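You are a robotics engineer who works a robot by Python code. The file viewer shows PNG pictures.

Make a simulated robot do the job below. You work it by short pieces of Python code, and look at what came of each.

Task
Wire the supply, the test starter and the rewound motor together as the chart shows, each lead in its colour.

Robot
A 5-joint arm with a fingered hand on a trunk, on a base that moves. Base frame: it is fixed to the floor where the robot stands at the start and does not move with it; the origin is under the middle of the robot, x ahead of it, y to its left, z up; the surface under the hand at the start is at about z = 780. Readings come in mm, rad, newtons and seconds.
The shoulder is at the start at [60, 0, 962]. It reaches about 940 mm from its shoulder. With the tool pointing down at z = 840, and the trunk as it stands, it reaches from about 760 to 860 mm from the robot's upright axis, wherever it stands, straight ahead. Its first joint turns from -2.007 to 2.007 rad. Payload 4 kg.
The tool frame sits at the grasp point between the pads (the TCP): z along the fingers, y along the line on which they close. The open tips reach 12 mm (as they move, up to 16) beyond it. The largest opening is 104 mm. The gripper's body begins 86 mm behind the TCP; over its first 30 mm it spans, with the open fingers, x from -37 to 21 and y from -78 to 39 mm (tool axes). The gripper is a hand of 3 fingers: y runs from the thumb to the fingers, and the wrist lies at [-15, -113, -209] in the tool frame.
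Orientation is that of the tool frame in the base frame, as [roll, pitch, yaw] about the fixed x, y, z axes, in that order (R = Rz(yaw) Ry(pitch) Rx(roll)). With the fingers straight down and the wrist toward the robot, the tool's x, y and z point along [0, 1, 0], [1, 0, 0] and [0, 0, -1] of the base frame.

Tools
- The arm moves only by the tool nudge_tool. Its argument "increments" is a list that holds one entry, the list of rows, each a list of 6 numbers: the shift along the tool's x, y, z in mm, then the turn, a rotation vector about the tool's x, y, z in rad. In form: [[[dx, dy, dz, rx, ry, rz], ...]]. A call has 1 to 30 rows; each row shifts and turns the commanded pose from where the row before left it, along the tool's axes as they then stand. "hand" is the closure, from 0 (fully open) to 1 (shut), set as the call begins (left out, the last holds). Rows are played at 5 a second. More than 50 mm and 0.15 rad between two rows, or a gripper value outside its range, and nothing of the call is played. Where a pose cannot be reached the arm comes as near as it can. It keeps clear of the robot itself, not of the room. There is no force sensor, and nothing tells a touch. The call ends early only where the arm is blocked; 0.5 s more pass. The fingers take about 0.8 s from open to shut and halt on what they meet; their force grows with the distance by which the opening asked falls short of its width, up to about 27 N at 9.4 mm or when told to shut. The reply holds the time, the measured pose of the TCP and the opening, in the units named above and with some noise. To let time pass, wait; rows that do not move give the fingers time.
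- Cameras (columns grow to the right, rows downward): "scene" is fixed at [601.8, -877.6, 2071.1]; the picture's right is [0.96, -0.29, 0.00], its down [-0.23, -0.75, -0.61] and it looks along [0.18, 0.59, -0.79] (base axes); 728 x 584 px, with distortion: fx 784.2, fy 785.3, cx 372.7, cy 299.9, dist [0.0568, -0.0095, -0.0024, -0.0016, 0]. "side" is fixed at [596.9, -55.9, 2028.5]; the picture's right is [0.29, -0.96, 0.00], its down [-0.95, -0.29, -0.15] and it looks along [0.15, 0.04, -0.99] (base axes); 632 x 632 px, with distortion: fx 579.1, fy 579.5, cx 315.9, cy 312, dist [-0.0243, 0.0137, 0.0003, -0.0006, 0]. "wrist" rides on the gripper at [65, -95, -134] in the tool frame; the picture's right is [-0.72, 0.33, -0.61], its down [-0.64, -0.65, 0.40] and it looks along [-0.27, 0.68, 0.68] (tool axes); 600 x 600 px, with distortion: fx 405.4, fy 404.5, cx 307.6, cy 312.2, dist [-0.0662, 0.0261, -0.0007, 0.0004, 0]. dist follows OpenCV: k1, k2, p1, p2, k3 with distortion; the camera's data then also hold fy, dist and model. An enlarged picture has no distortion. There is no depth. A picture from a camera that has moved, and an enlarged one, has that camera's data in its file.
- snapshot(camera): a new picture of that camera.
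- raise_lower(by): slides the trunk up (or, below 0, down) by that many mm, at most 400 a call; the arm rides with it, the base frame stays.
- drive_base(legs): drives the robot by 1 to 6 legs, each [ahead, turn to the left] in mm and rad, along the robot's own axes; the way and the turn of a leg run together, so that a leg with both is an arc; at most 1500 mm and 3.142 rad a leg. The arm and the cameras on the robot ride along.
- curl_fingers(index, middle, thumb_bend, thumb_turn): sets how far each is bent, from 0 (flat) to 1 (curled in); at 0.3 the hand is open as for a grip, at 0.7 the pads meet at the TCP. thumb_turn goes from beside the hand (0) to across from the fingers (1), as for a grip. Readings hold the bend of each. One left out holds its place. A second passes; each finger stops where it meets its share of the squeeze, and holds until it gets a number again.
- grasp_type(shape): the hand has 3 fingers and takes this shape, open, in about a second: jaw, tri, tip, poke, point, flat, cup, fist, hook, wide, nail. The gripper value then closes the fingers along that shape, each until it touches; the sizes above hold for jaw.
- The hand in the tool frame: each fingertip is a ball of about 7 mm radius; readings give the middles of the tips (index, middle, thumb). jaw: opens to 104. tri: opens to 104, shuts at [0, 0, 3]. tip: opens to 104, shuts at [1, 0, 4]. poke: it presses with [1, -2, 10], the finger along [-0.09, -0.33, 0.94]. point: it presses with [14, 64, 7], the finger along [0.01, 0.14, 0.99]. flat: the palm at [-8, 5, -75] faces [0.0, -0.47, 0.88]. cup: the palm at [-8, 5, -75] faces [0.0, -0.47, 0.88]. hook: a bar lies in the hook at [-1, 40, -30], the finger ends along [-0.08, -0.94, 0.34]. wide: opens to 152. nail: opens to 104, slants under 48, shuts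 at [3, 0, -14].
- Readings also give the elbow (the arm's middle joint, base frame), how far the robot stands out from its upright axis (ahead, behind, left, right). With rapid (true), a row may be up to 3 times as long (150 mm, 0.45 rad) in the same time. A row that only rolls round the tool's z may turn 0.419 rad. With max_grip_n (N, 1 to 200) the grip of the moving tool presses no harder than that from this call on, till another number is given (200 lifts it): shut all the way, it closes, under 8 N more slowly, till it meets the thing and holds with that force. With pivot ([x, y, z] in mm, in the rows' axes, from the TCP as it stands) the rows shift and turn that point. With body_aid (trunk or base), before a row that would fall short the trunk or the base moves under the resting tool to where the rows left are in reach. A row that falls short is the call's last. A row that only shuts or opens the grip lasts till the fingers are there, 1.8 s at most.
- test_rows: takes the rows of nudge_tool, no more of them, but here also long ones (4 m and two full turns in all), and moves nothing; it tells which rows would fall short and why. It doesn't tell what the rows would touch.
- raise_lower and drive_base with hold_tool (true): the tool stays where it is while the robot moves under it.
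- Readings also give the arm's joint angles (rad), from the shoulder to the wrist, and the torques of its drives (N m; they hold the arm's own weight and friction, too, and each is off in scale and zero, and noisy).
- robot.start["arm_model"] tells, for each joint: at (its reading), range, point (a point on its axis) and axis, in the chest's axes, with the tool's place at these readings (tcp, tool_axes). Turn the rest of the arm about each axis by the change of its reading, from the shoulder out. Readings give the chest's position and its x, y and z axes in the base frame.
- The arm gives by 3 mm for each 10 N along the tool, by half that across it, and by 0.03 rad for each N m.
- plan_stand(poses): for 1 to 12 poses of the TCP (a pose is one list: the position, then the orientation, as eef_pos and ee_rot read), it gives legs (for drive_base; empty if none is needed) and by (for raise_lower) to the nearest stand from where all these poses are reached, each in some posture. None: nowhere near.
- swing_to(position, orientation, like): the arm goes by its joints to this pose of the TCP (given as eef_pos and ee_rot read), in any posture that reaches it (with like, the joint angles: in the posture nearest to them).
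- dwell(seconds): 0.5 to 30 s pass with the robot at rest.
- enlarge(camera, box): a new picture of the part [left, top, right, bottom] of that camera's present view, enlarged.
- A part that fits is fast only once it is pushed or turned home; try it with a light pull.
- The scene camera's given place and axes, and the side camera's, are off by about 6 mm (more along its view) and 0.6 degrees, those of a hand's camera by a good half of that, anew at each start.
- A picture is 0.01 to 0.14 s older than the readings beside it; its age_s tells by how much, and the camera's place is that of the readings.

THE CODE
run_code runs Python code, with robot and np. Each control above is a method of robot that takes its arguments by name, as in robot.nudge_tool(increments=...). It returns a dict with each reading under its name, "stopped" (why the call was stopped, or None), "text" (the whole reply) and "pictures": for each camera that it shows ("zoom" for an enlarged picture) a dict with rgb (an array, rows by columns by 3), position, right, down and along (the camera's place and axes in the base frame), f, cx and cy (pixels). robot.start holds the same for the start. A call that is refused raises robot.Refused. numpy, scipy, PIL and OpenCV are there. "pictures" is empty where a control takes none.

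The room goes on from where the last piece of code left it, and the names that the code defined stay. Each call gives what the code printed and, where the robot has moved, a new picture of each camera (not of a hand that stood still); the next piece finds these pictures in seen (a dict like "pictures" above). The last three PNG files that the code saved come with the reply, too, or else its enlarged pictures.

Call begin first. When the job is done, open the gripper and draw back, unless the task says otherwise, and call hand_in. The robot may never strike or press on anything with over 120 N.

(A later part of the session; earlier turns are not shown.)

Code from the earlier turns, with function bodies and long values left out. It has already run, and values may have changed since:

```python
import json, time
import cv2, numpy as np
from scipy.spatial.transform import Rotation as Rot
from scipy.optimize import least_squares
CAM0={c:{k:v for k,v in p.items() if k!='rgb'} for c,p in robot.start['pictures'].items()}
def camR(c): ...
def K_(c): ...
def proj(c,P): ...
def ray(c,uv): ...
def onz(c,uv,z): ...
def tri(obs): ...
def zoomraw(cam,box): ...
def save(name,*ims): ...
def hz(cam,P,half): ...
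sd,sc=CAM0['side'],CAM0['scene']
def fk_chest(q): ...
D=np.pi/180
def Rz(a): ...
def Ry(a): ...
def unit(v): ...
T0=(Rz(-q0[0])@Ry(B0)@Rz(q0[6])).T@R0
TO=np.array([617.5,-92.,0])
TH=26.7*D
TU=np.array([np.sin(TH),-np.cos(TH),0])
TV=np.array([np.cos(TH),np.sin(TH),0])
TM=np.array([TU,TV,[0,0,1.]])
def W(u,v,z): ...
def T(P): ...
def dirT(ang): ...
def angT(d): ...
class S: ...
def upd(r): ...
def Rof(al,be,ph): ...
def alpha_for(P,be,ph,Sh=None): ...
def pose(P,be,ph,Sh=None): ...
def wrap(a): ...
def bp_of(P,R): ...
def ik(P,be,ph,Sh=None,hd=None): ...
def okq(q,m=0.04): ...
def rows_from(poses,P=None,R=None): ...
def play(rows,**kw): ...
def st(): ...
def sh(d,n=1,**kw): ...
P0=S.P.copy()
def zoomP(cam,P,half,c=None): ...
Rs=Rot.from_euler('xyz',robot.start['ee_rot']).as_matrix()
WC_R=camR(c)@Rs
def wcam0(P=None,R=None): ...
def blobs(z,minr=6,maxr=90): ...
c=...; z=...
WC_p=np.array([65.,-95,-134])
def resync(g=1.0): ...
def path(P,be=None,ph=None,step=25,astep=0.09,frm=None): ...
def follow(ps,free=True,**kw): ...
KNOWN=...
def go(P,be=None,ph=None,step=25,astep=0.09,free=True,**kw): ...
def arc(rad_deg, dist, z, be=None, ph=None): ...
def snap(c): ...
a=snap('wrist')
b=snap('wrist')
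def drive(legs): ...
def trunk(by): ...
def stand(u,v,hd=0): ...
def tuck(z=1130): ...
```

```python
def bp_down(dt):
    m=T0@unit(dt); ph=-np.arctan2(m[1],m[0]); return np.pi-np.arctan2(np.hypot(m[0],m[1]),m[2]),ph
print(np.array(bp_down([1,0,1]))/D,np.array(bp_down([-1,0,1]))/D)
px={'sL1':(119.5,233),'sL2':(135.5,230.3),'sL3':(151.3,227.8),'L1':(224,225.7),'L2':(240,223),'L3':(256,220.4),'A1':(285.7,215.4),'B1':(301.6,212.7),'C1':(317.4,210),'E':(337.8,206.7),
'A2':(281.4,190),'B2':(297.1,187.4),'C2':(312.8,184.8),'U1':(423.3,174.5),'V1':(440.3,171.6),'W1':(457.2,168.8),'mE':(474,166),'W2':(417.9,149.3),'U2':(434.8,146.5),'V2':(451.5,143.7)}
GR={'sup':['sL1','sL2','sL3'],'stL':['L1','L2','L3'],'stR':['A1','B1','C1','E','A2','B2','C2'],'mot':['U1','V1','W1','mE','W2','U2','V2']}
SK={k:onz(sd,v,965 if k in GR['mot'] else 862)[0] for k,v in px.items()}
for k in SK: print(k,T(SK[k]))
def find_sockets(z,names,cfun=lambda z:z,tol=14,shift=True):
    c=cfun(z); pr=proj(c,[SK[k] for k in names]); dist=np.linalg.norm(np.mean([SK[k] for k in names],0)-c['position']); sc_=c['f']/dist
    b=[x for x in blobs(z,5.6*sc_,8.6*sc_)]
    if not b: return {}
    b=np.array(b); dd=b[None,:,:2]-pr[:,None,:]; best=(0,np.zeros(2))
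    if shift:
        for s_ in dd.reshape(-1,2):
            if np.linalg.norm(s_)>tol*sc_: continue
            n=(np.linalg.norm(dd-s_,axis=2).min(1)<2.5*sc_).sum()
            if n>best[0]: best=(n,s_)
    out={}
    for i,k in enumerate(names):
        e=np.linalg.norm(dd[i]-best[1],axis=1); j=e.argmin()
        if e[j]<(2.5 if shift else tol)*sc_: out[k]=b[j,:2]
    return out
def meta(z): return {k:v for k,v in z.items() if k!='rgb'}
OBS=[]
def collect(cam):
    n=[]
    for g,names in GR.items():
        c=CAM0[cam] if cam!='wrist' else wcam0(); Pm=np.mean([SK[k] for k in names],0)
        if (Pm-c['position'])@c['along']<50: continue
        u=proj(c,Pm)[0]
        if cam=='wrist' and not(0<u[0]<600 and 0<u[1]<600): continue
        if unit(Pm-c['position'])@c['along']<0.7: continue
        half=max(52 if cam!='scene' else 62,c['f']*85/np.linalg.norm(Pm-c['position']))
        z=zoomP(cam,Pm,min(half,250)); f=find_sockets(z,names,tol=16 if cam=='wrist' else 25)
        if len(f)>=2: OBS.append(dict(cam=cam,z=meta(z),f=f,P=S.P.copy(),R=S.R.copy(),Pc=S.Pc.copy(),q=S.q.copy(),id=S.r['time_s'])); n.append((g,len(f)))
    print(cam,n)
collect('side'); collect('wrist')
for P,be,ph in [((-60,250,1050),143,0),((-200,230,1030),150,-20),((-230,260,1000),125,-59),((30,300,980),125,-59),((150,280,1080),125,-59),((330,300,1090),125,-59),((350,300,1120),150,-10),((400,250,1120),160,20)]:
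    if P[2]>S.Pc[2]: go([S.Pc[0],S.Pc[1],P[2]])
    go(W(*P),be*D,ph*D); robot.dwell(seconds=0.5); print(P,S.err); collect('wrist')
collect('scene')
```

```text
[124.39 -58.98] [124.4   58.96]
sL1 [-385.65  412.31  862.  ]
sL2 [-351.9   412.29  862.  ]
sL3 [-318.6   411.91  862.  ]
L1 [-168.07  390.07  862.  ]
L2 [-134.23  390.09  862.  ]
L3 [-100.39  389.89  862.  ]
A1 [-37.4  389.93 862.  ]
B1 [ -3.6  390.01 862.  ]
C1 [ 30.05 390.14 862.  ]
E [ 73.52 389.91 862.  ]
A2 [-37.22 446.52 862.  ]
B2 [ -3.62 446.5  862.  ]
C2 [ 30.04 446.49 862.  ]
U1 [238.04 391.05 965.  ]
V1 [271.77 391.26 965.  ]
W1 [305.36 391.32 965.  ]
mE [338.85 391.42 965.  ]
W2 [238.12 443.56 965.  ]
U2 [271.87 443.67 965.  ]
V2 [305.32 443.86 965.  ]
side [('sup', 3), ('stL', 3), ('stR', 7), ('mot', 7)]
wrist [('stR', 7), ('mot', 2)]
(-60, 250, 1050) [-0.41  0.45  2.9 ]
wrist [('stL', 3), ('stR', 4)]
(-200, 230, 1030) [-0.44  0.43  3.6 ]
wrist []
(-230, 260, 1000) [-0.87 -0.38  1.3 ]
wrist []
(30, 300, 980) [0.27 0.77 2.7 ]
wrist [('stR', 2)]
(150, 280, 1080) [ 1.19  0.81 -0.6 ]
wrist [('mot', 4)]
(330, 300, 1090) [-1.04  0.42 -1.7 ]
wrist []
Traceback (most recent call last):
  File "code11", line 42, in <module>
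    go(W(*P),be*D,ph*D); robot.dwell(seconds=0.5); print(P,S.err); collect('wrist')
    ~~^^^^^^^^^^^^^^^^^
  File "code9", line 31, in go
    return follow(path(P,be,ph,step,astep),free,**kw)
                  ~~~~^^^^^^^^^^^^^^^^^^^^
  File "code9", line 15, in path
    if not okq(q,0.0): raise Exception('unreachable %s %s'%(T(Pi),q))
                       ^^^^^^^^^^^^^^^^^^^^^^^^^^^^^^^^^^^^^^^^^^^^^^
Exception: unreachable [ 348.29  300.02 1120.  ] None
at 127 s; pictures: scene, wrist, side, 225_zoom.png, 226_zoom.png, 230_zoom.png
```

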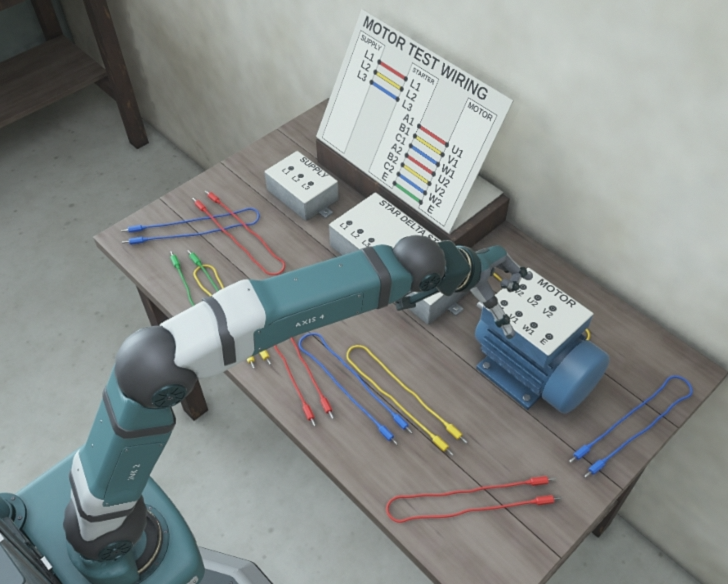

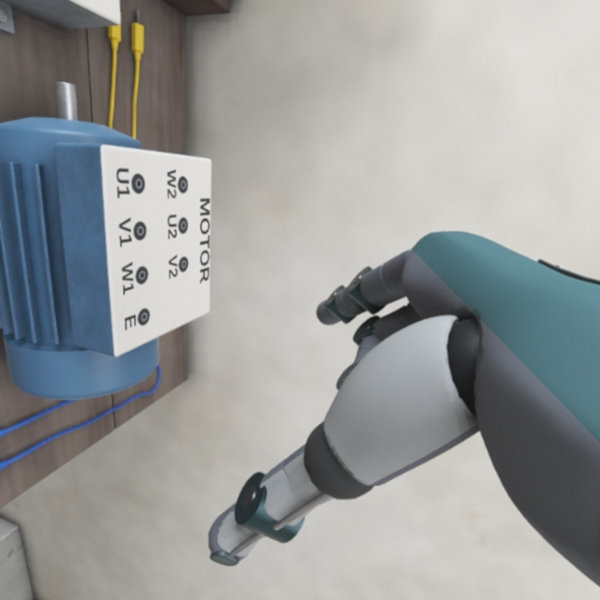

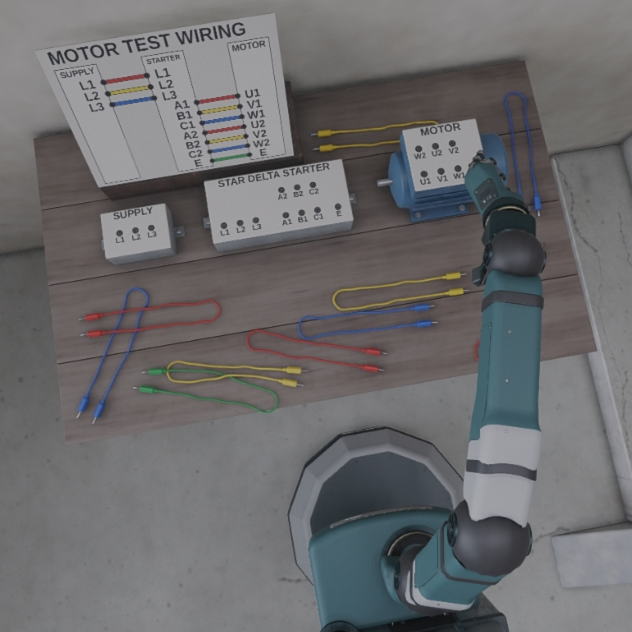

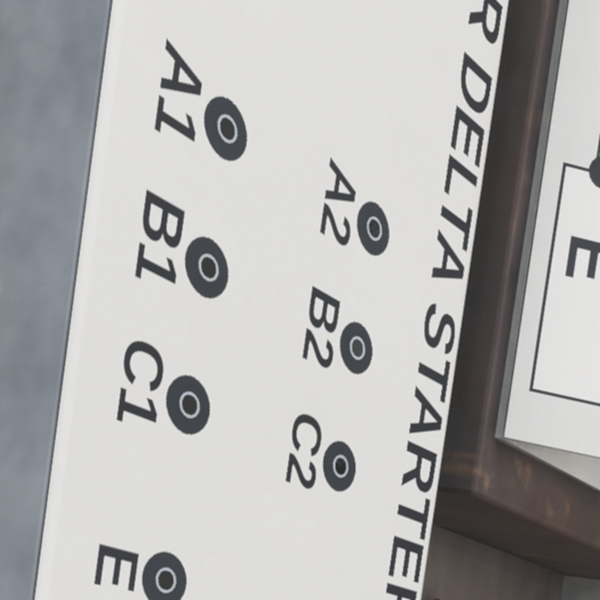

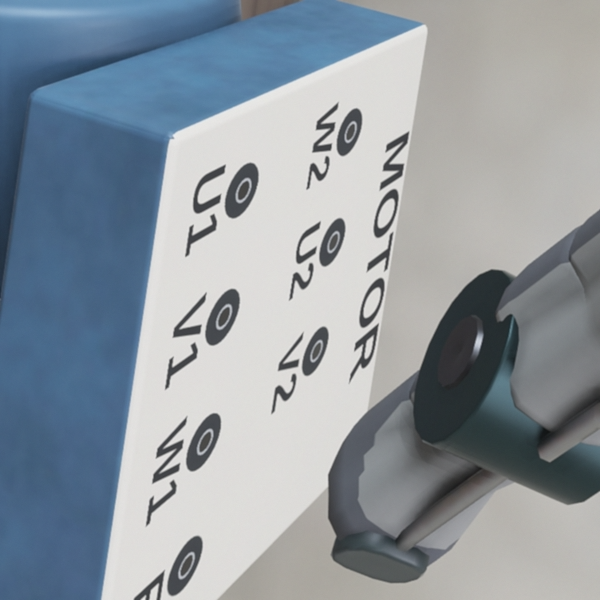

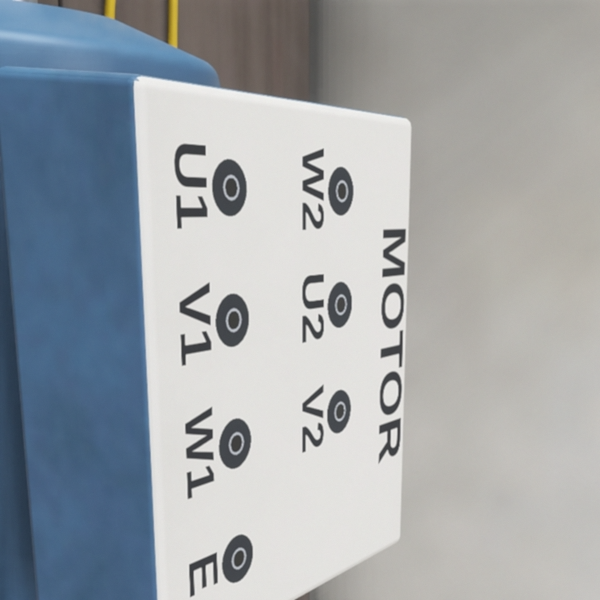

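```python
def rect(z,c,u0,v0,zp,hw,hh=None,res=5):
    hh=hw if hh is None else hh
    us=u0+(np.arange(int(2*hw*res))-hw*res)/res; vs=v0-(np.arange(int(2*hh*res))-hh*res)/res
    U,V=np.meshgrid(us,vs); P=TO+U[...,None]*TU+V[...,None]*TV+[0,0,zp]
    Q=(P.reshape(-1,3)-c['position'])@camR(c).T; x=Q[:,0]/Q[:,2]; y=Q[:,1]/Q[:,2]
    if 'dist' in c:
        k1,k2,p1,p2,_=c['dist']; r2=x*x+y*y; g=1+k1*r2+k2*r2*r2
        x,y=x*g+2*p1*x*y+p2*(r2+2*x*x), y*g+p1*(r2+2*y*y)+2*p2*x*y
    mx=(x*c['f']+c['cx']).reshape(U.shape).astype(np.float32); my=(y*c.get('fy',c['f'])+c['cy']).reshape(U.shape).astype(np.float32)
    mx[(Q[:,2]<=1).reshape(U.shape)]=-10
    return cv2.remap(z['rgb'],mx,my,cv2.INTER_LINEAR,borderValue=(128,128,128)),us,vs
from scipy.ndimage import map_coordinates
def disc_fit(g,x,y,res):
    an=np.linspace(0,2*np.pi,48,endpoint=False); rr=np.arange(4.6,9.0,0.1)*res
    for it in range(2):
        pr=map_coordinates(g,[y+np.sin(an)[:,None]*rr,x+np.cos(an)[:,None]*rr],order=1,mode='nearest')
        lo=np.median(pr[:,:6]); hi=np.percentile(pr[:,-10:],70); th=(lo+hi)/2; pts=[]
        if hi<lo*1.5: return None
        for a,p in zip(an,pr):
            k=np.argmax(p>th)
            if k==0 or abs(p[:k][:8].mean()-lo)>0.25*(hi-lo): continue
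            r=rr[k-1]+(th-p[k-1])/(p[k]-p[k-1])*(rr[1]-rr[0]); pts.append((x+r*np.cos(a),y+r*np.sin(a)))
        if len(pts)<26: return None
        pts=np.array(pts); s=least_squares(lambda c:np.hypot(*(pts-c[:2]).T)-c[2],[x,y,7*res],loss='soft_l1',f_scale=0.1*res); x,y,r=s.x
    good=(np.abs(s.fun)<0.35*res).sum()
    if good<28 or not 6.2<r/res<7.8: return None
    return x,y,r/res,good
def find_sockets(z,names,c=None,tol=12):
    c=z if c is None else c; res=5
    Pt=T(np.array([SK[k] for k in names])); m=(Pt.min(0)+Pt.max(0))/2; ex=(Pt.max(0)-Pt.min(0))/2+tol+12
    im,us,vs=rect(z,c,m[0],m[1],m[2],int(ex[0]),int(ex[1]),res); g=im.astype(np.float32).mean(2)
    yy,xx=np.mgrid[-42:43,-42:43]/res; r=np.hypot(xx,yy); tp=np.where(r<7,0.,1.).astype(np.float32)
    nc=np.pad(cv2.matchTemplate(g,tp,cv2.TM_CCOEFF_NORMED),42); out={}
    for k,p in zip(names,Pt):
        x=int((p[0]-us[0])*res); y=int((vs[0]-p[1])*res); t=int(tol*res); w=nc[y-t:y+t+1,x-t:x+t+1]
        j,i=np.unravel_index(w.argmax(),w.shape)
        if w.max()<0.55: continue
        f=disc_fit(g,x-t+i,y-t+j,res)
        if f is None: continue
        uv=proj(c,W(us[0]+f[0]/res,vs[0]-f[1]/res,m[2]))[0]
        if 0<uv[0]<z['rgb'].shape[1] and 0<uv[1]<z['rgb'].shape[0]: out[k]=uv
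    return out
def collect(cam):
    n=[]
    for g,names in GR.items():
        c=CAM0[cam] if cam!='wrist' else wcam0(); Pm=np.mean([SK[k] for k in names],0)
        if unit(Pm-c['position'])@c['along']<0.7: continue
        u=proj(c,Pm)[0]
        if cam=='wrist' and not(0<u[0]<600 and 0<u[1]<600): continue
        half=max(52 if cam!='scene' else 62,c['f']*85/((Pm-c['position'])@c['along']))
        z=zoomP(cam,Pm,min(half,250)); f=find_sockets(z,names,tol=15)
        if len(f)>=2: OBS.append(dict(cam=cam,z=meta(z),f=f,P=S.P.copy(),R=S.R.copy(),Pc=S.Pc.copy(),q=S.q.copy(),id=S.r['time_s'])); n.append((g,len(f)))
    print(cam,n)
OBS=[]
collect('wrist')
for P,be,ph in [((330,240,1090),150,-10),((350,200,1120),155,20),((250,290,1060),125,-59),((120,250,1050),150,0),((50,300,960),125,-59),((-20,250,950),150,-30),((0,200,1000),140,40),((-130,280,960),125,-59),((-200,200,1000),143,0),((-260,250,960),125,-59),((-120,200,1050),150,30),((-250,100,1000),135,20)]:
    try:
        if P[2]>S.Pc[2]: go([S.Pc[0],S.Pc[1],P[2]])
        go(W(P[0],P[1],S.Pc[2]),be*D,ph*D); go(W(*P)); upd(robot.dwell(seconds=0.5)); print(P,S.err); collect('wrist')
    except Exception as e: print(P,e)
tuck(); arc(80,500,1130); collect('scene'); collect('side')
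save('a.png',np.zeros((8,8,3)))
```

```text
wrist [('mot', 7)]
(330, 240, 1090) [ 0.43 -0.53 -1.  ]
wrist [('mot', 7)]
(350, 200, 1120) [ 0.15 -0.11 -1.1 ]
wrist [('mot', 7)]
(250, 290, 1060) [-0.48  1.58 -0.9 ]
wrist [('mot', 4)]
(120, 250, 1050) [-1.66  0.65  0.6 ]
wrist [('stL', 2), ('stR', 7)]
(50, 300, 960) [1.11 0.36 0.8 ]
wrist [('stL', 2), ('stR', 4)]
(-20, 250, 950) [-0.43 -0.63  0.1 ]
wrist [('stL', 3)]
(0, 200, 1000) [-0.07 -0.05 -0.6 ]
wrist [('stL', 3), ('stR', 6)]
(-130, 280, 960) [ 0.65  0.08 -0.8 ]
wrist []
(-200, 200, 1000) [-0.82 -0.16  0.4 ]
wrist []
(-260, 250, 960) [ 1.11 -1.14 -1.5 ]
wrist []
(-120, 200, 1050) [-0.23  0.5  -1.7 ]
wrist [('stL', 3)]
(-250, 100, 1000) [-1.19 -0.31 -0.9 ]
wrist []
scene [('sup', 3), ('stL', 3), ('stR', 7), ('mot', 7)]
side [('sup', 3), ('stL', 3), ('stR', 7), ('mot', 7)]
at 195 s; pictures: scene, wrist, side, a.png
```

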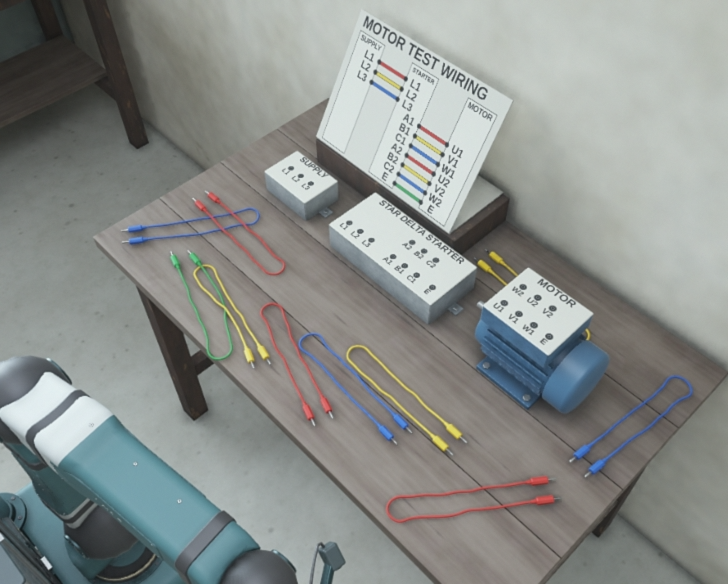

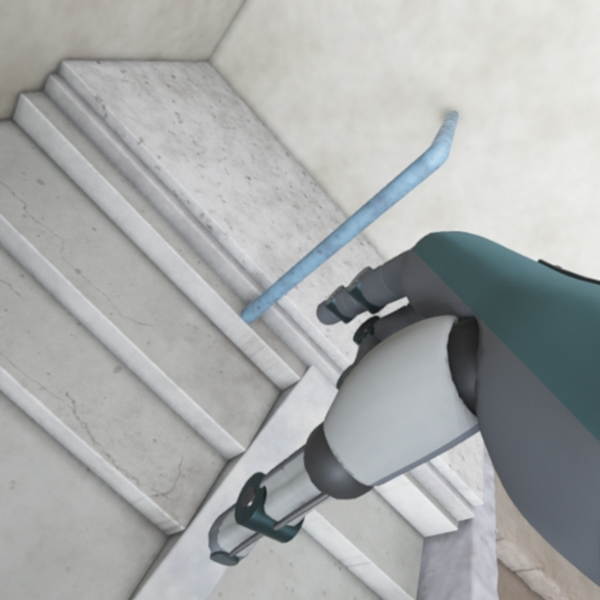

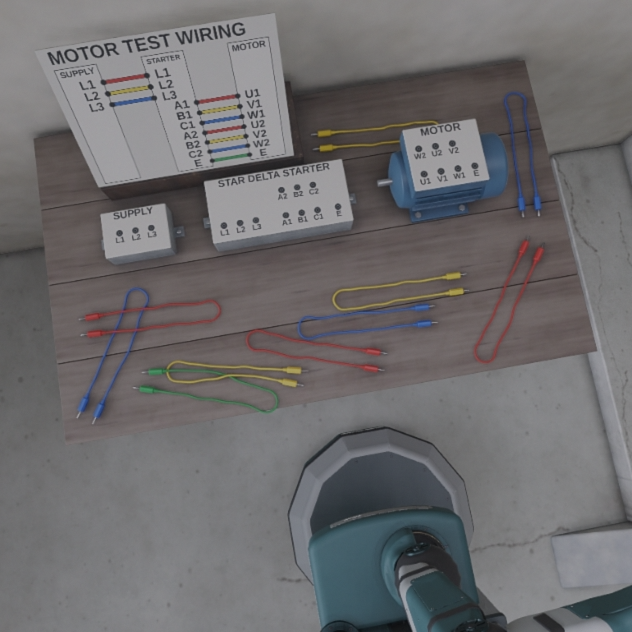

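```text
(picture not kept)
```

```python
NAMES=list(px); BOX={k:(0 if k in GR['sup'] else 2 if k in GR['mot'] else 1) for k in NAMES}
COR={'scene':np.zeros(6),'side':np.zeros(6),'wrist':np.zeros(6)}
def pproj(c,Rm,pos,P):
    Q=(P-pos)@Rm.T; return Q[:,:2]/Q[:,2:]*c['f']+[c['cx'],c['cy']]
def rv(v): return Rot.from_rotvec(v).as_matrix()
def campose(cam,x,P=None,R=None):
    if cam=='wrist': return rv(x[3:])@WC_R@R.T, P+R@(WC_p+x[:3])
    return rv(x[3:])@camR(CAM0[cam]), CAM0[cam]['position']+x[:3]
def BA():
    ids=sorted({o['id'] for o in OBS if o['cam']=='wrist'}); n=len(NAMES)
    x0=np.r_[np.array([SK[k][:2] for k in NAMES]).ravel(),SK['sL1'][2],SK['L1'][2],SK['U1'][2],COR['scene'],COR['side'],COR['wrist'],np.zeros(6*len(ids))]
    def un(x):
        pts={k:np.r_[x[2*i:2*i+2],x[2*n+BOX[k]]] for i,k in enumerate(NAMES)}; o=2*n+3
        return pts,{'scene':x[o:o+6],'side':x[o+6:o+12],'wrist':x[o+12:o+18]},x[o+18:].reshape(-1,6)
    def res(x,show=False):
        pts,cor,dv=un(x); out=[]
        for o in OBS:
            if o['cam']=='wrist':
                d=dv[ids.index(o['id'])]; Rm,pos=campose('wrist',cor['wrist'],o['P']+d[:3],rv(d[3:])@o['R'])
            else: Rm,pos=campose(o['cam'],cor[o['cam']])
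            e=pproj(o['z'],Rm,pos,np.array([pts[k] for k in o['f']]))-np.array(list(o['f'].values())); out.append(e.ravel()/0.4)
            if show: print(o['cam'],list(o['f']),'rms %.2f'%np.sqrt((e**2).mean()), (d*[1,1,1,1e3,1e3,1e3]) if o['cam']=='wrist' else '')
        out+=[cor['scene']/[6,6,8,.01,.01,.01],cor['side']/[6,6,9,.01,.01,.01],cor['wrist']/[3,3,3,.006,.006,.006],(dv/[.7,.7,.7,.0015,.0015,.0015]).ravel()]
        return np.concatenate(out)
    s=least_squares(res,x0,x_scale='jac',loss='soft_l1',f_scale=2); pts,cor,dv=un(s.x); res(s.x,True)
    cov=np.linalg.inv(s.jac.T@s.jac); sg=np.sqrt(np.diag(cov))
    for k in COR: COR[k]=cor[k].copy(); print(k,cor[k][:3],cor[k][3:]/D)
    print('sig z',sg[2*n:2*n+3],'wrist',sg[2*n+15:2*n+18],sg[2*n+18:2*n+21]/D)
    SK.update(pts)
    for k in NAMES: print(k,T(SK[k]),end='; ')
BA()
def cc(z,cam):
    c=meta(z)
    Rm,pos=campose(cam,COR[cam],S.P,S.R); c['position']=pos; c['right'],c['down'],c['along']=Rm; c['rgb']=z.get('rgb'); c['cam']=cam; return c
def CAM(cam): return cc(CAM0[cam],cam)
def zc(cam,P,mm):
    c=CAM(cam); half=c['f']*mm/((np.array(P)-c['position'])@c['along']); lim={'wrist':300,'side':316,'scene':364}[cam]
    return cc(zoomP(cam,P,min(max(half,lim/6.5),lim),c),cam)
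```

```text
wrist ['U1', 'V1', 'W1', 'mE', 'W2', 'U2', 'V2'] rms 0.22 [-0.17  0.28 -0.12  0.92 -0.45  2.34]
wrist ['U1', 'V1', 'W1', 'mE', 'W2', 'U2', 'V2'] rms 0.10 [-0.18  0.24  0.44  0.02 -0.85  1.05]
wrist ['U1', 'V1', 'W1', 'mE', 'W2', 'U2', 'V2'] rms 0.07 [ 0.1   0.56 -0.18  0.32  0.24 -0.73]
wrist ['U1', 'V1', 'W1', 'mE'] rms 0.14 [-0.18  0.21  0.13  1.21  0.55 -0.69]
wrist ['L2', 'L3'] rms 0.22 [-0.5  -1.22  0.44  0.73  0.32  0.73]
wrist ['A1', 'B1', 'C1', 'E', 'A2', 'B2', 'C2'] rms 0.29 [-0.5  -1.22  0.44  0.73  0.32  0.73]
wrist ['L2', 'L3'] rms 14.28 [ 24.54  21.89 -17.64 -52.27  -2.86 -81.81]
wrist ['A1', 'B1', 'C1', 'E'] rms 15.88 [ 24.54  21.89 -17.64 -52.27  -2.86 -81.81]
wrist ['L1', 'L2', 'L3'] rms 0.14 [-0.28 -0.47 -0.03  0.14  0.32 -0.15]
wrist ['L1', 'L2', 'L3'] rms 0.23 [-0.09 -1.15  0.96 -0.13 -1.43 -0.39]
wrist ['A1', 'B1', 'C1', 'A2', 'B2', 'C2'] rms 0.13 [-0.09 -1.15  0.96 -0.13 -1.43 -0.39]
wrist ['L1', 'L2', 'L3'] rms 0.06 [-0.27 -0.31 -0.07 -0.3   0.29 -0.15]
scene ['sL1', 'sL2', 'sL3'] rms 0.04 
scene ['L1', 'L2', 'L3'] rms 0.15 
scene ['A1', 'B1', 'C1', 'E', 'A2', 'B2', 'C2'] rms 0.21 
scene ['U1', 'V1', 'W1', 'mE', 'W2', 'U2', 'V2'] rms 0.05 
side ['sL1', 'sL2', 'sL3'] rms 0.03 
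side ['L1', 'L2', 'L3'] rms 0.21 
side ['A1', 'B1', 'C1', 'E', 'A2', 'B2', 'C2'] rms 0.26 
side ['U1', 'V1', 'W1', 'mE', 'W2', 'U2', 'V2'] rms 0.12 
scene [ 4.72 -4.49  6.34] [0.49 0.06 0.13]
side [ 4.54 -1.77 -2.73] [ 0.24 -0.29  0.39]
wrist [ 3.25 -0.45 -6.21] [ 0.26 -0.33  0.58]
sig z [2.09 1.88 1.68] wrist [0.89 1.17 1.3 ] [0.1  0.1  0.08]
sL1 [-382.36  411.9   842.63]; sL2 [-348.52  412.11  842.63]; sL3 [-314.69  412.32  842.63]; L1 [-161.29  388.34  852.58]; L2 [-127.54  388.58  852.58]; L3 [-93.72 388.82 852.58]; A1 [-29.79 389.12 852.58]; B1 [  4.04 389.32 852.58]; C1 [ 37.79 389.57 852.58]; E [ 81.3  390.03 852.58]; A2 [-30.25 445.76 852.58]; B2 [  3.56 445.97 852.58]; C2 [ 37.36 446.19 852.58]; U1 [247.63 393.07 956.75]; V1 [281.45 393.28 956.75]; W1 [315.28 393.49 956.75]; mE [349.13 393.69 956.75]; W2 [247.33 445.69 956.75]; U2 [281.14 445.89 956.75]; V2 [314.96 446.09 956.75];
at 195 s; pictures: none, as the robot has not moved
```

```python
bad=OBS[6]['id']; OBS=[o for o in OBS if o['id']!=bad]
import io,contextlib
with contextlib.redirect_stdout(io.StringIO()): BA()
def collect(cam):
    n=[]
    for g,names in GR.items():
        c=CAM(cam); Pm=np.mean([SK[k] for k in names],0)
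        if unit(Pm-c['position'])@c['along']<0.7: continue
        u=proj(c,Pm)[0]
        if cam=='wrist' and not(0<u[0]<600 and 0<u[1]<600): continue
        z=zc(cam,Pm,80); f=find_sockets(z,names,tol=9)
        if len(f)>=2: OBS.append(dict(cam=cam,z=meta(z),f=f,P=S.P.copy(),R=S.R.copy(),Pc=S.Pc.copy(),q=S.q.copy(),id=S.r['time_s'])); n.append((g,len(f)))
    print(cam,n)
tuck()
for P,be,ph in [((300,200,1060),130,30),((330,260,1040),135,-40),((280,330,1020),125,-59),((150,200,900),135,0),((100,230,950),125,59),((60,330,910),125,-59),((-50,330,910),125,-59),((-20,250,950),150,-30),((-130,280,930),125,-59),((-200,200,960),143,0),((-280,270,900),125,-59),((-250,200,1000),135,30),((-300,100,1000),135,20),((-330,150,900),130,-20)]:
    try:
        if P[2]>S.Pc[2]: go([S.Pc[0],S.Pc[1],P[2]])
        go(W(P[0],P[1],S.Pc[2]),be*D,ph*D); go(W(*P)); upd(robot.dwell(seconds=0.5)); print(P,S.err,end=' '); collect('wrist')
    except Exception as e: print(P,e)
BA()
save('a.png',np.zeros((8,8,3)))
```

```text
(300, 200, 1060) [ 0.51 -0.22 -1.8 ] wrist [('mot', 7)]
(330, 260, 1040) [-0.64  0.26  0.6 ] wrist [('mot', 7)]
(280, 330, 1020) [-0.2   1.08  0.7 ] wrist [('mot', 7)]
(150, 200, 900) [ 0.29 -0.   -1.9 ] wrist [('stR', 7), ('mot', 2)]
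(100, 230, 950) [-0.49  0.57  0.6 ] wrist [('stR', 7), ('mot', 7)]
(60, 330, 910) [ 0.04  1.24 -3.6 ] wrist [('stL', 3), ('stR', 7)]
(-50, 330, 910) [ 0.06 -0.64  0.8 ] wrist [('sup', 3), ('stL', 3), ('stR', 5)]
(-20, 250, 950) [ 0.82 -1.48 -0.5 ] wrist [('stL', 3), ('stR', 2)]
(-130, 280, 930) [-0.87  0.4  -1.8 ] wrist [('sup', 3), ('stL', 3)]
(-200, 200, 960) [0.66 0.33 0.6 ] wrist [('sup', 3), ('stR', 6)]
(-280, 270, 900) [-0.44  0.33  1.  ] wrist [('sup', 3)]
(-250, 200, 1000) [-0.15 -0.98 -0.4 ] wrist [('sup', 3)]
(-300, 100, 1000) [ 0.07  0.7  -1.5 ] wrist []
(-330, 150, 900) [ 0.08 -0.75 -0.5 ] wrist []
wrist ['U1', 'V1', 'W1', 'mE', 'W2', 'U2', 'V2'] rms 0.08 [-0.08 -0.1  -0.11 -0.18 -0.36  0.81]
wrist ['U1', 'V1', 'W1', 'mE', 'W2', 'U2', 'V2'] rms 0.07 [ 0.08 -0.17  0.32 -0.57 -0.37  0.7 ]
wrist ['U1', 'V1', 'W1', 'mE', 'W2', 'U2', 'V2'] rms 0.07 [-0.2   0.15 -0.22  0.36  0.73 -0.85]
wrist ['U1', 'V1', 'W1', 'mE'] rms 0.13 [-0.65 -0.01  0.41  0.42  0.29 -0.79]
wrist ['L2', 'L3'] rms 0.03 [-0.14 -0.73  0.08 -0.17  0.27 -0.39]
wrist ['A1', 'B1', 'C1', 'E', 'A2', 'B2', 'C2'] rms 0.03 [-0.14 -0.73  0.08 -0.17  0.27 -0.39]
wrist ['L1', 'L2', 'L3'] rms 0.07 [ 0.26  0.22  0.04  0.11 -0.14 -0.19]
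wrist ['L1', 'L2', 'L3'] rms 0.03 [ 0.26 -0.32  0.11 -0.66 -0.71 -0.  ]
wrist ['A1', 'B1', 'C1', 'A2', 'B2', 'C2'] rms 0.03 [ 0.26 -0.32  0.11 -0.66 -0.71 -0.  ]
wrist ['L1', 'L2', 'L3'] rms 0.06 [-0.17  0.54  0.22  0.58  0.    0.4 ]
scene ['sL1', 'sL2', 'sL3'] rms 0.08 
scene ['L1', 'L2', 'L3'] rms 0.02 
scene ['A1', 'B1', 'C1', 'E', 'A2', 'B2', 'C2'] rms 0.05 
scene ['U1', 'V1', 'W1', 'mE', 'W2', 'U2', 'V2'] rms 0.05 
side ['sL1', 'sL2', 'sL3'] rms 0.03 
side ['L1', 'L2', 'L3'] rms 0.06 
side ['A1', 'B1', 'C1', 'E', 'A2', 'B2', 'C2'] rms 0.03 
side ['U1', 'V1', 'W1', 'mE', 'W2', 'U2', 'V2'] rms 0.05 
wrist ['U1', 'V1', 'W1', 'mE', 'W2', 'U2', 'V2'] rms 0.05 [-0.17  0.34  0.37  0.78 -0.19 -0.43]
wrist ['U1', 'V1', 'W1', 'mE', 'W2', 'U2', 'V2'] rms 0.06 [ 0.09  0.41 -0.53  0.36 -0.05  0.15]
wrist ['U1', 'V1', 'W1', 'mE', 'W2', 'U2', 'V2'] rms 0.10 [-0.37 -0.05 -0.75  1.74  0.14 -0.49]
wrist ['A1', 'B1', 'C1', 'E', 'A2', 'B2', 'C2'] rms 0.03 [-0.55 -0.54 -0.17  1.4   0.92 -0.84]
wrist ['W2', 'U2'] rms 0.06 [-0.55 -0.54 -0.17  1.4   0.92 -0.84]
wrist ['A1', 'B1', 'C1', 'E', 'A2', 'B2', 'C2'] rms 0.04 [ 0.77 -0.06  0.27 -1.02 -0.12  1.15]
wrist ['U1', 'V1', 'W1', 'mE', 'W2', 'U2', 'V2'] rms 0.06 [ 0.77 -0.06  0.27 -1.02 -0.12  1.15]
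wrist ['L1', 'L2', 'L3'] rms 0.02 [ 0.56  0.39  0.27 -0.51 -0.02  0.34]
wrist ['A1', 'B1', 'C1', 'E', 'A2', 'B2', 'C2'] rms 0.05 [ 0.56  0.39  0.27 -0.51 -0.02  0.34]
wrist ['sL1', 'sL2', 'sL3'] rms 0.04 [ 0.31  0.14 -0.18  0.15 -0.97  0.3 ]
wrist ['L1', 'L2', 'L3'] rms 0.09 [ 0.31  0.14 -0.18  0.15 -0.97  0.3 ]
wrist ['A1', 'B1', 'C1', 'A2', 'B2'] rms 0.08 [ 0.31  0.14 -0.18  0.15 -0.97  0.3 ]
wrist ['L1', 'L2', 'L3'] rms 0.03 [ 0.32  1.16  0.15  0.28 -0.32  0.51]
wrist ['A1', 'B1'] rms 0.06 [ 0.32  1.16  0.15  0.28 -0.32  0.51]
wrist ['sL1', 'sL2', 'sL3'] rms 0.04 [ 0.35 -0.02  0.87 -1.63 -1.14  0.51]
wrist ['L1', 'L2', 'L3'] rms 0.07 [ 0.35 -0.02  0.87 -1.63 -1.14  0.51]
wrist ['sL1', 'sL2', 'sL3'] rms 0.02 [-0.6  -0.62 -0.52 -0.29  0.07 -0.41]
wrist ['A1', 'B1', 'C1', 'A2', 'B2', 'C2'] rms 0.07 [-0.6  -0.62 -0.52 -0.29  0.07 -0.41]
wrist ['sL1', 'sL2', 'sL3'] rms 0.02 [-0.24 -0.04 -0.69 -0.35  0.37  0.09]
wrist ['sL1', 'sL2', 'sL3'] rms 0.06 [ 0.12 -0.5  -0.04 -0.44 -0.09 -0.27]
scene [ 0.32 -5.44  9.27] [ 0.48 -0.11 -0.01]
side [ 2.99  1.23 -0.48] [ 0.18 -0.35  0.18]
wrist [ 3.89 -0.85 -4.49] [ 0.11 -0.47  0.35]
sig z [0.84 0.81 0.74] wrist [0.36 0.54 0.67] [0.05 0.04 0.04]
sL1 [-384.69  416.03  840.18]; sL2 [-350.72  416.12  840.18]; sL3 [-316.75  416.21  840.18]; L1 [-162.9   391.65  850.04]; L2 [-128.92  391.74  850.04]; L3 [-94.86 391.83 850.04]; A1 [-30.89 391.99 850.04]; B1 [  3.08 392.07 850.04]; C1 [ 37.05 392.16 850.04]; E [ 80.99 392.28 850.04]; A2 [-31.07 448.92 850.04]; B2 [  2.9  449.   850.04]; C2 [ 36.86 449.09 850.04]; U1 [247.89 394.77 954.82]; V1 [281.84 394.88 954.82]; W1 [315.81 394.99 954.82]; mE [349.77 395.1  954.82]; W2 [247.71 447.71 954.82]; U2 [281.67 447.81 954.82]; V2 [315.64 447.91 954.82];
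at 261 s; pictures: scene, wrist, side, a.png
```

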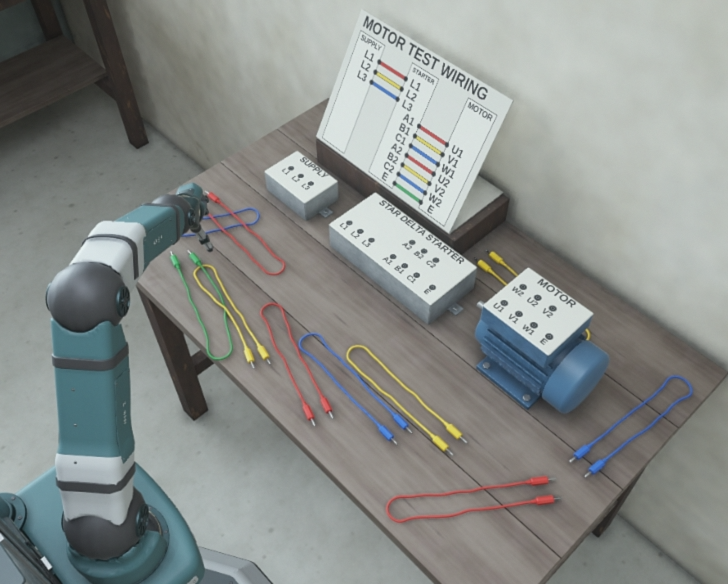

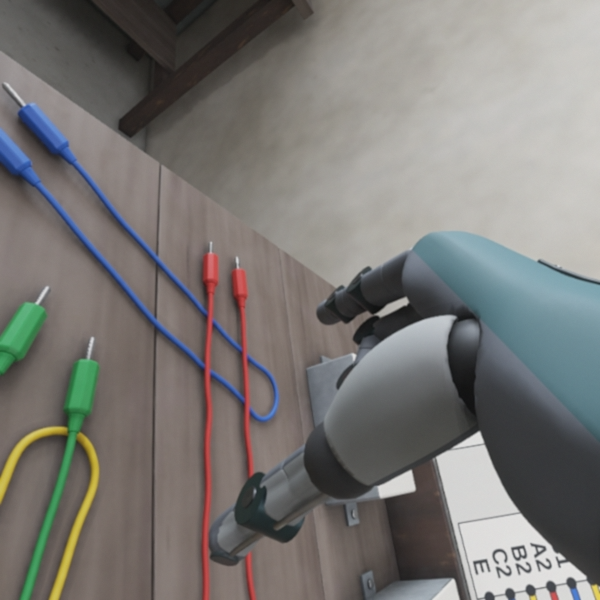

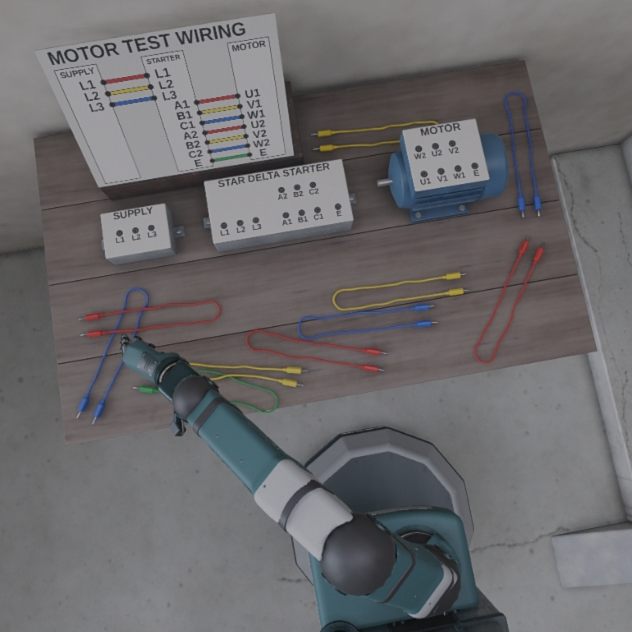

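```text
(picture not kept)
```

```python
ZT=780.; ZP=786.5
tuck(); arc(80,500,1130)
def grid(im,us,vs,step,col=(255,255,255)):
    im=im.copy(); res=1/(us[1]-us[0])
    for u in np.arange(np.ceil(us[0]/step)*step,us[-1],step):
        x=int(round((u-us[0])*res)); cv2.line(im,(x,0),(x,8),col,1); cv2.putText(im,'%d'%u,(x-12,20),0,0.4,col,1,cv2.LINE_AA)
        for v in np.arange(np.ceil(vs[-1]/step)*step,vs[0],step):
            y=int(round((vs[0]-v)*res)); cv2.drawMarker(im,(x,y),col,cv2.MARKER_CROSS,5,1)
    for v in np.arange(np.ceil(vs[-1]/step)*step,vs[0],step):
        y=int(round((vs[0]-v)*res)); cv2.putText(im,'%d'%v,(2,y+4),0,0.4,col,1,cv2.LINE_AA)
    return im
def topmap(cam='side',u0=0,v0=340,hw=600,hh=360,res=1.1,z=ZP,step=100,gain=1.5):
    out=None; nu=int(np.ceil(hw/210)); nv=int(np.ceil(hh/190))
    for i in range(nu):
        for j in range(nv):
            P=W(u0-hw+(2*i+1)*hw/nu,v0-hh+(2*j+1)*hh/nv,z); zz=zc(cam,P,max(hw/nu,hh/nv)*1.35)
            im,us,vs=rect(zz,zz,u0,v0,z,hw,hh,res)
            if out is None: out=im.copy()
            H_,W_=im.shape[:2]; out[H_-(j+1)*H_//nv:H_-j*H_//nv,i*W_//nu:(i+1)*W_//nu]=im[H_-(j+1)*H_//nv:H_-j*H_//nv,i*W_//nu:(i+1)*W_//nu]
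    out=np.clip(out*(gain if cam=='side' else 1.0),0,255).astype(np.uint8)
    return grid(out,us,vs,step)
save('a.png',topmap())
z=zc('side',W(-100,90,ZP),50); im,us,vs=rect(z,z,-100,90,ZP,45,35,9); im=np.clip(im*1.5,0,255).astype(np.uint8); save('b.png',grid(im,us,vs,10))
```

```text
at 271 s; pictures: scene, wrist, side, a.png, b.png
```

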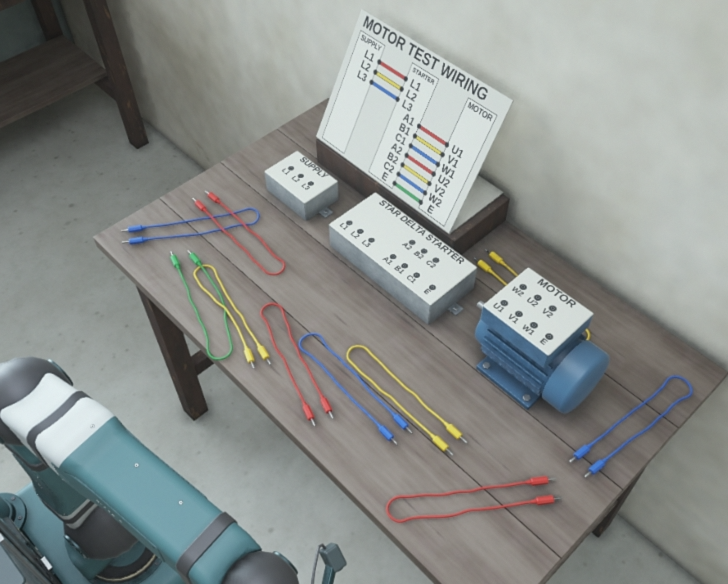

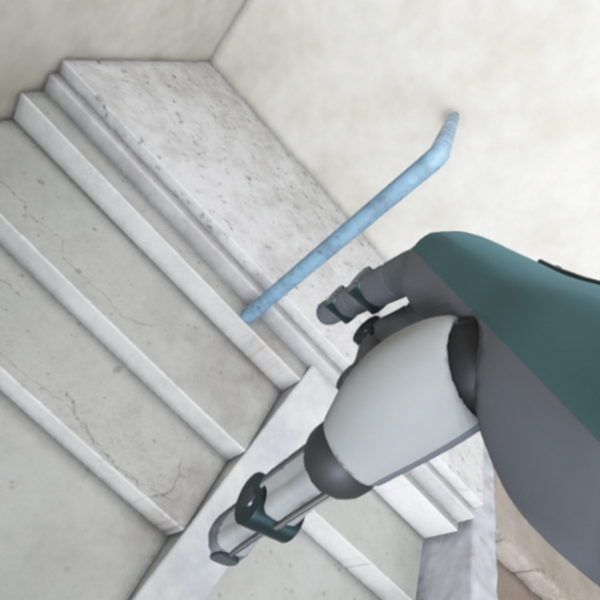

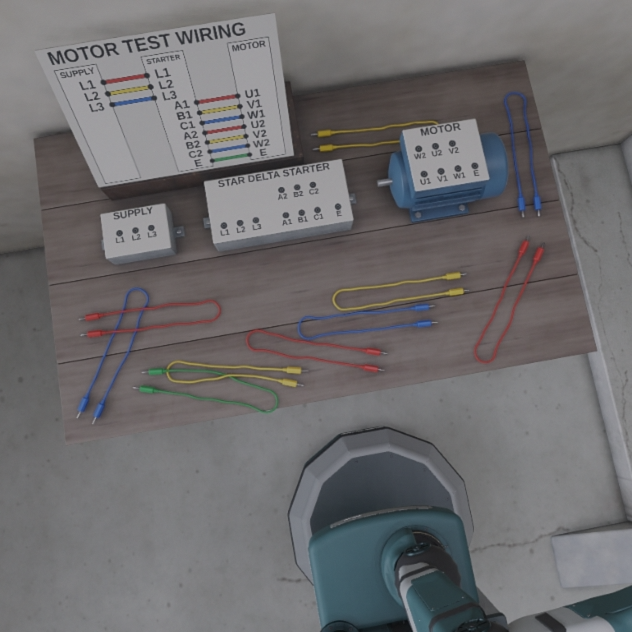

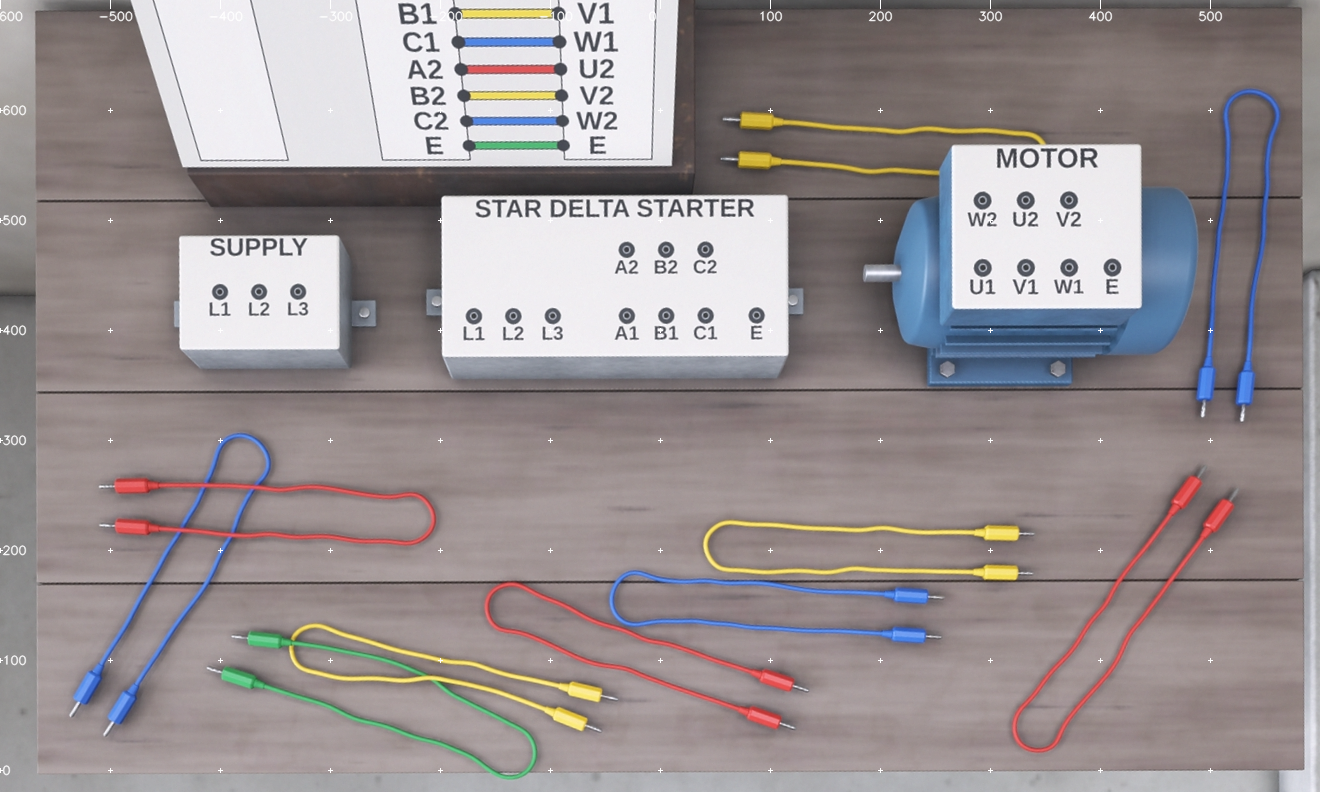

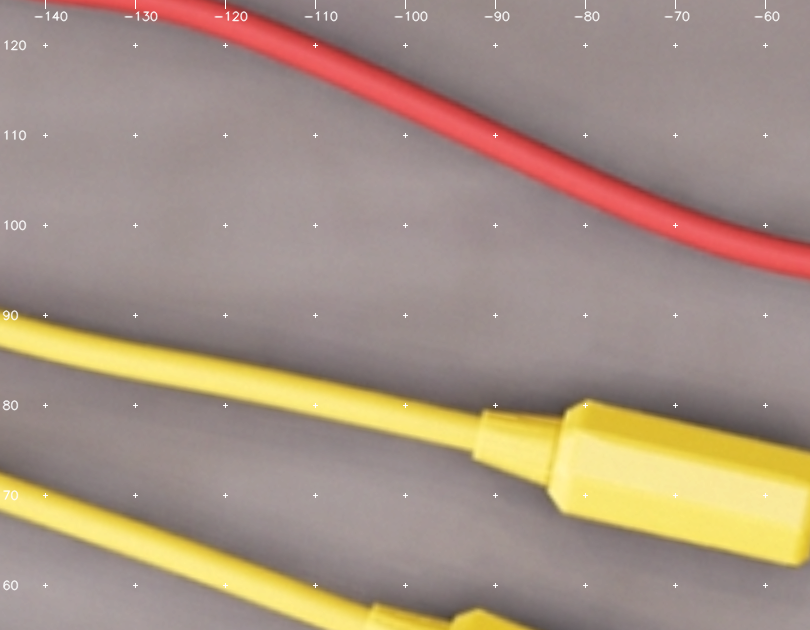

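```python
from scipy.spatial import ConvexHull
def chroma(rgb,col):
    f=rgb.astype(np.float32); R_,G_,B_=f[...,0],f[...,1],f[...,2]
    v={'r':R_-np.maximum(G_,B_)*1.0-np.abs(G_-B_)*0.6,'y':np.minimum(R_,G_)-B_,'g':G_-np.maximum(R_,B_),'b':B_-np.maximum(G_,R_)+0.5*(G_-R_)-1.0*np.maximum(G_-B_,0)}[col]
    return v
CTH={'r':40,'y':40,'g':25,'b':45}
def ring(s,af,n=8,off=0.5):
    a=(np.arange(n)+off)*2*np.pi/n; r=af/2/np.cos(np.pi/n); return np.c_[r*np.cos(a),r*np.sin(a),np.full(n,s)]
def model(af=13.,L=30.):
    return [np.vstack([ring(0,af-2),ring(-1.2,af),ring(-L+2,af),ring(-L,af-4)]),np.vstack([ring(-L,7.4),ring(-L-9,5.4)])]
MOD=model(); PIN=np.vstack([ring(0,4,12),ring(13,4,12),ring(15,2,12)])
def frame(d,n):
    d=unit(d); n=unit(n-d*(n@d)); return np.array([n,np.cross(d,n),d]).T
def pj(c,P): return pproj(c,np.array([c['right'],c['down'],c['along']]),c['position'],np.atleast_2d(P))
def edge_meas(z,ch,col,X,F,rng,MOD):
    out=[]; sc_=z['f']/((X-z['position'])@z['along']); polys=[]
    for m in MOD:
        uv=pj(z,X+m@F.T); h=ConvexHull(uv).vertices; polys.append((m[h],uv[h]))
    ts=np.arange(-rng*sc_-2,rng*sc_+2.01,0.5); gx,gy=z['_g']
    for k,(m,uv) in enumerate(polys):
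        for i in range(len(m)):
            j=(i+1)%len(m); e=uv[j]-uv[i]; Ln=np.linalg.norm(e)
            if Ln<0.8*sc_: continue
            nrm=np.array([e[1],-e[0]])/Ln; n=max(1,int(Ln/sc_/1.0))
            if k==1 and abs(m[i,2]-m[j,2])<1: continue
            for t in (np.arange(n)+0.5)/n:
                p=uv[i]+e*t
                if cv2.pointPolygonTest(polys[1-k][1].astype(np.float32),(float(p[0]),float(p[1])),True)>-0.7*sc_: continue
                if not(3<p[0]<ch.shape[1]-3 and 3<p[1]<ch.shape[0]-3): continue
                pr=map_coordinates(ch,[p[1]+ts*nrm[1],p[0]+ts*nrm[0]],order=1,mode='nearest'); dr=pr[:-4]-pr[4:]
                cand=[a for a in range(4,len(dr)-4) if dr[a]>=dr[a-1] and dr[a]>dr[a+1] and dr[a]>CTH[col]*0.3 and pr[a-3]>CTH[col] and pr[min(a+8,len(pr)-1)]<0.55*pr[a-3]]
                if not cand: continue
                a=min(cand,key=lambda a:abs(ts[a+2])); den=dr[a-1]-2*dr[a]+dr[a+1]; tt=ts[a+2]+(0.25*(dr[a-1]-dr[a+1])/den if den<0 else 0)
                q=p+tt*nrm; xi,yi=int(np.clip(round(q[0]),0,ch.shape[1]-1)),int(np.clip(round(q[1]),0,ch.shape[0]-1)); g=-np.array([gx[yi,xi],gy[yi,xi]])
                if g@nrm<0.92*np.linalg.norm(g): continue
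                out.append((m[i]+(m[j]-m[i])*t,nrm,q,sc_))
    return out
def fit_plug(views,col,X,d,n,mode='free',rngs=(4,3,2,1.2,0.8,0.8),MOD=None,prior=None):
    MOD=globals()['MOD'] if MOD is None else MOD
    X=np.array(X,float); F=frame(d,np.array(n,float)); chs=[]
    for z in views:
        ch=cv2.GaussianBlur(chroma(z['rgb'],col),(0,0),0.8); chs.append(ch); s_=cv2.GaussianBlur(ch,(0,0),1.5); z['_g']=(cv2.Sobel(s_,cv2.CV_32F,1,0),cv2.Sobel(s_,cv2.CV_32F,0,1))
    Xi=X.copy(); di=F[:,2].copy()
    for rng in rngs:
        ms=[edge_meas(z,ch,col,X,F,rng,MOD) for z,ch in zip(views,chs)]
        arr=[(z,[np.array([a[k] for a in m]) for k in range(4)]) for z,m in zip(views,ms) if len(m)>3]
        if not arr: return None
        def ap(x):
            C=X-15*F[:,2]
            if mode=='table': F2=Rz(x[2]/15)@F; C2=C+[x[0],x[1],0]
            else: F2=F@rv([x[3]/15,x[4]/15,0]); C2=C+x[:3]
            return C2+15*F2[:,2],F2
        def res(x):
            X2,F2=ap(x); r=[((pj(z,X2+a[0]@F2.T)-a[2])*a[1]).sum(1)/a[3] for z,a in arr]
            r.append(x*0.03)
            if prior is not None: r.append(prior(X2,F2))
            return np.concatenate(r)
        s=least_squares(res,np.zeros(3 if mode=='table' else 5),loss='cauchy',f_scale=max(0.15,rng/5)); X,F=ap(s.x)
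    nm=sum(len(a[0]) for z,a in arr); e=s.fun[:nm]; J=s.jac; sg=0.25*np.sqrt(np.diag(np.linalg.inv(J.T@J)))
    return dict(X=X,F=F,d=F[:,2],tip=X+15*F[:,2],C=X-15*F[:,2],n=[len(m) for m in ms],inl=int((abs(e)<0.3).sum()),med=float(np.median(abs(e))),bias=float(np.median(e)),sg=sg,ms=ms)
def overlay(z,f=None,pts=(),gain=1.0,crop=None):
    im=np.clip(z['rgb']*float(gain),0,255).astype(np.uint8).copy()
    if f is not None:
        for m in MOD+[PIN]:
            uv=pj(z,f['X']+m@f['F'].T); cv2.polylines(im,[np.round(uv[ConvexHull(uv).vertices]*16).astype(np.int32)],True,(255,0,255),1,cv2.LINE_AA,4)
    for p in pts:
        uv=pj(z,p)[0]; cv2.drawMarker(im,(int(round(uv[0])),int(round(uv[1]))),(0,255,255),cv2.MARKER_CROSS,9,1)
    if crop: im=cv2.resize(im,None,fx=crop/im.shape[0],fy=crop/im.shape[0],interpolation=cv2.INTER_AREA)
    return im
UP=np.array([0,0,1.])
def find_plug(col,u,v,ang,cams=('side','scene'),mode='table',zp=None):
    zp=ZP if zp is None else zp
    C=W(u,v,zp); d=dirT(ang); vs=[zc(c,C,45) for c in cams]
    f=fit_plug(vs,col,C+15*d,d,UP,mode); 
    if f is not None: f['views']=vs; f['ang']=angT(f['d']); f['col']=col; print(col,'C',T(f['C']),'ang %.1f pitch %.1f'%(f['ang'],np.degrees(np.arcsin(f['d'][2]))),f['n'],f['inl'],'med %.2f bias %.2f'%(f['med'],f['bias']))
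    return f
t0=time.time()
for a in [('y',-68,72,103),('r',105,83,113),('b',228,159,92),('g',-361,119,-81),('r',-481,258,-90),('r',479,253,33),('y',87,591,-87),('b',496,353,185)]:
    f=find_plug(*a,mode='free')
    if a[0]=='g': save('a.png',*[overlay(z,f,crop=500) for z in f['views']])
    if a[1]==228: save('b.png',*[overlay(z,f,crop=500) for z in f['views']])
print(time.time()-t0)
```

```text
y C [-68.6   71.09 786.66] ang 103.3 pitch 0.8 [83, 66] 102 med 0.13 bias 0.12
r C [105.81  81.59 786.79] ang 109.3 pitch 3.4 [69, 67] 99 med 0.10 bias 0.08
b C [227.54 158.86 786.6 ] ang 93.3 pitch 1.3 [81, 68] 107 med 0.16 bias 0.16
g C [-358.29  118.47  786.98] ang -82.9 pitch -3.1 [84, 69] 103 med 0.21 bias 0.21
r C [-479.07  258.31  786.88] ang -90.3 pitch -4.2 [70, 61] 91 med 0.15 bias 0.13
r C [478.32 252.16 785.86] ang 36.1 pitch -2.4 [79, 82] 108 med 0.17 bias 0.17
y C [ 87.8  590.78 786.17] ang -86.1 pitch -1.1 [64, 54] 88 med 0.06 bias 0.04
b C [496.4  351.38 786.48] ang -173.6 pitch 1.5 [76, 73] 126 med 0.17 bias 0.17
21.66242265701294
at 271 s; pictures: b.png, a.png
```

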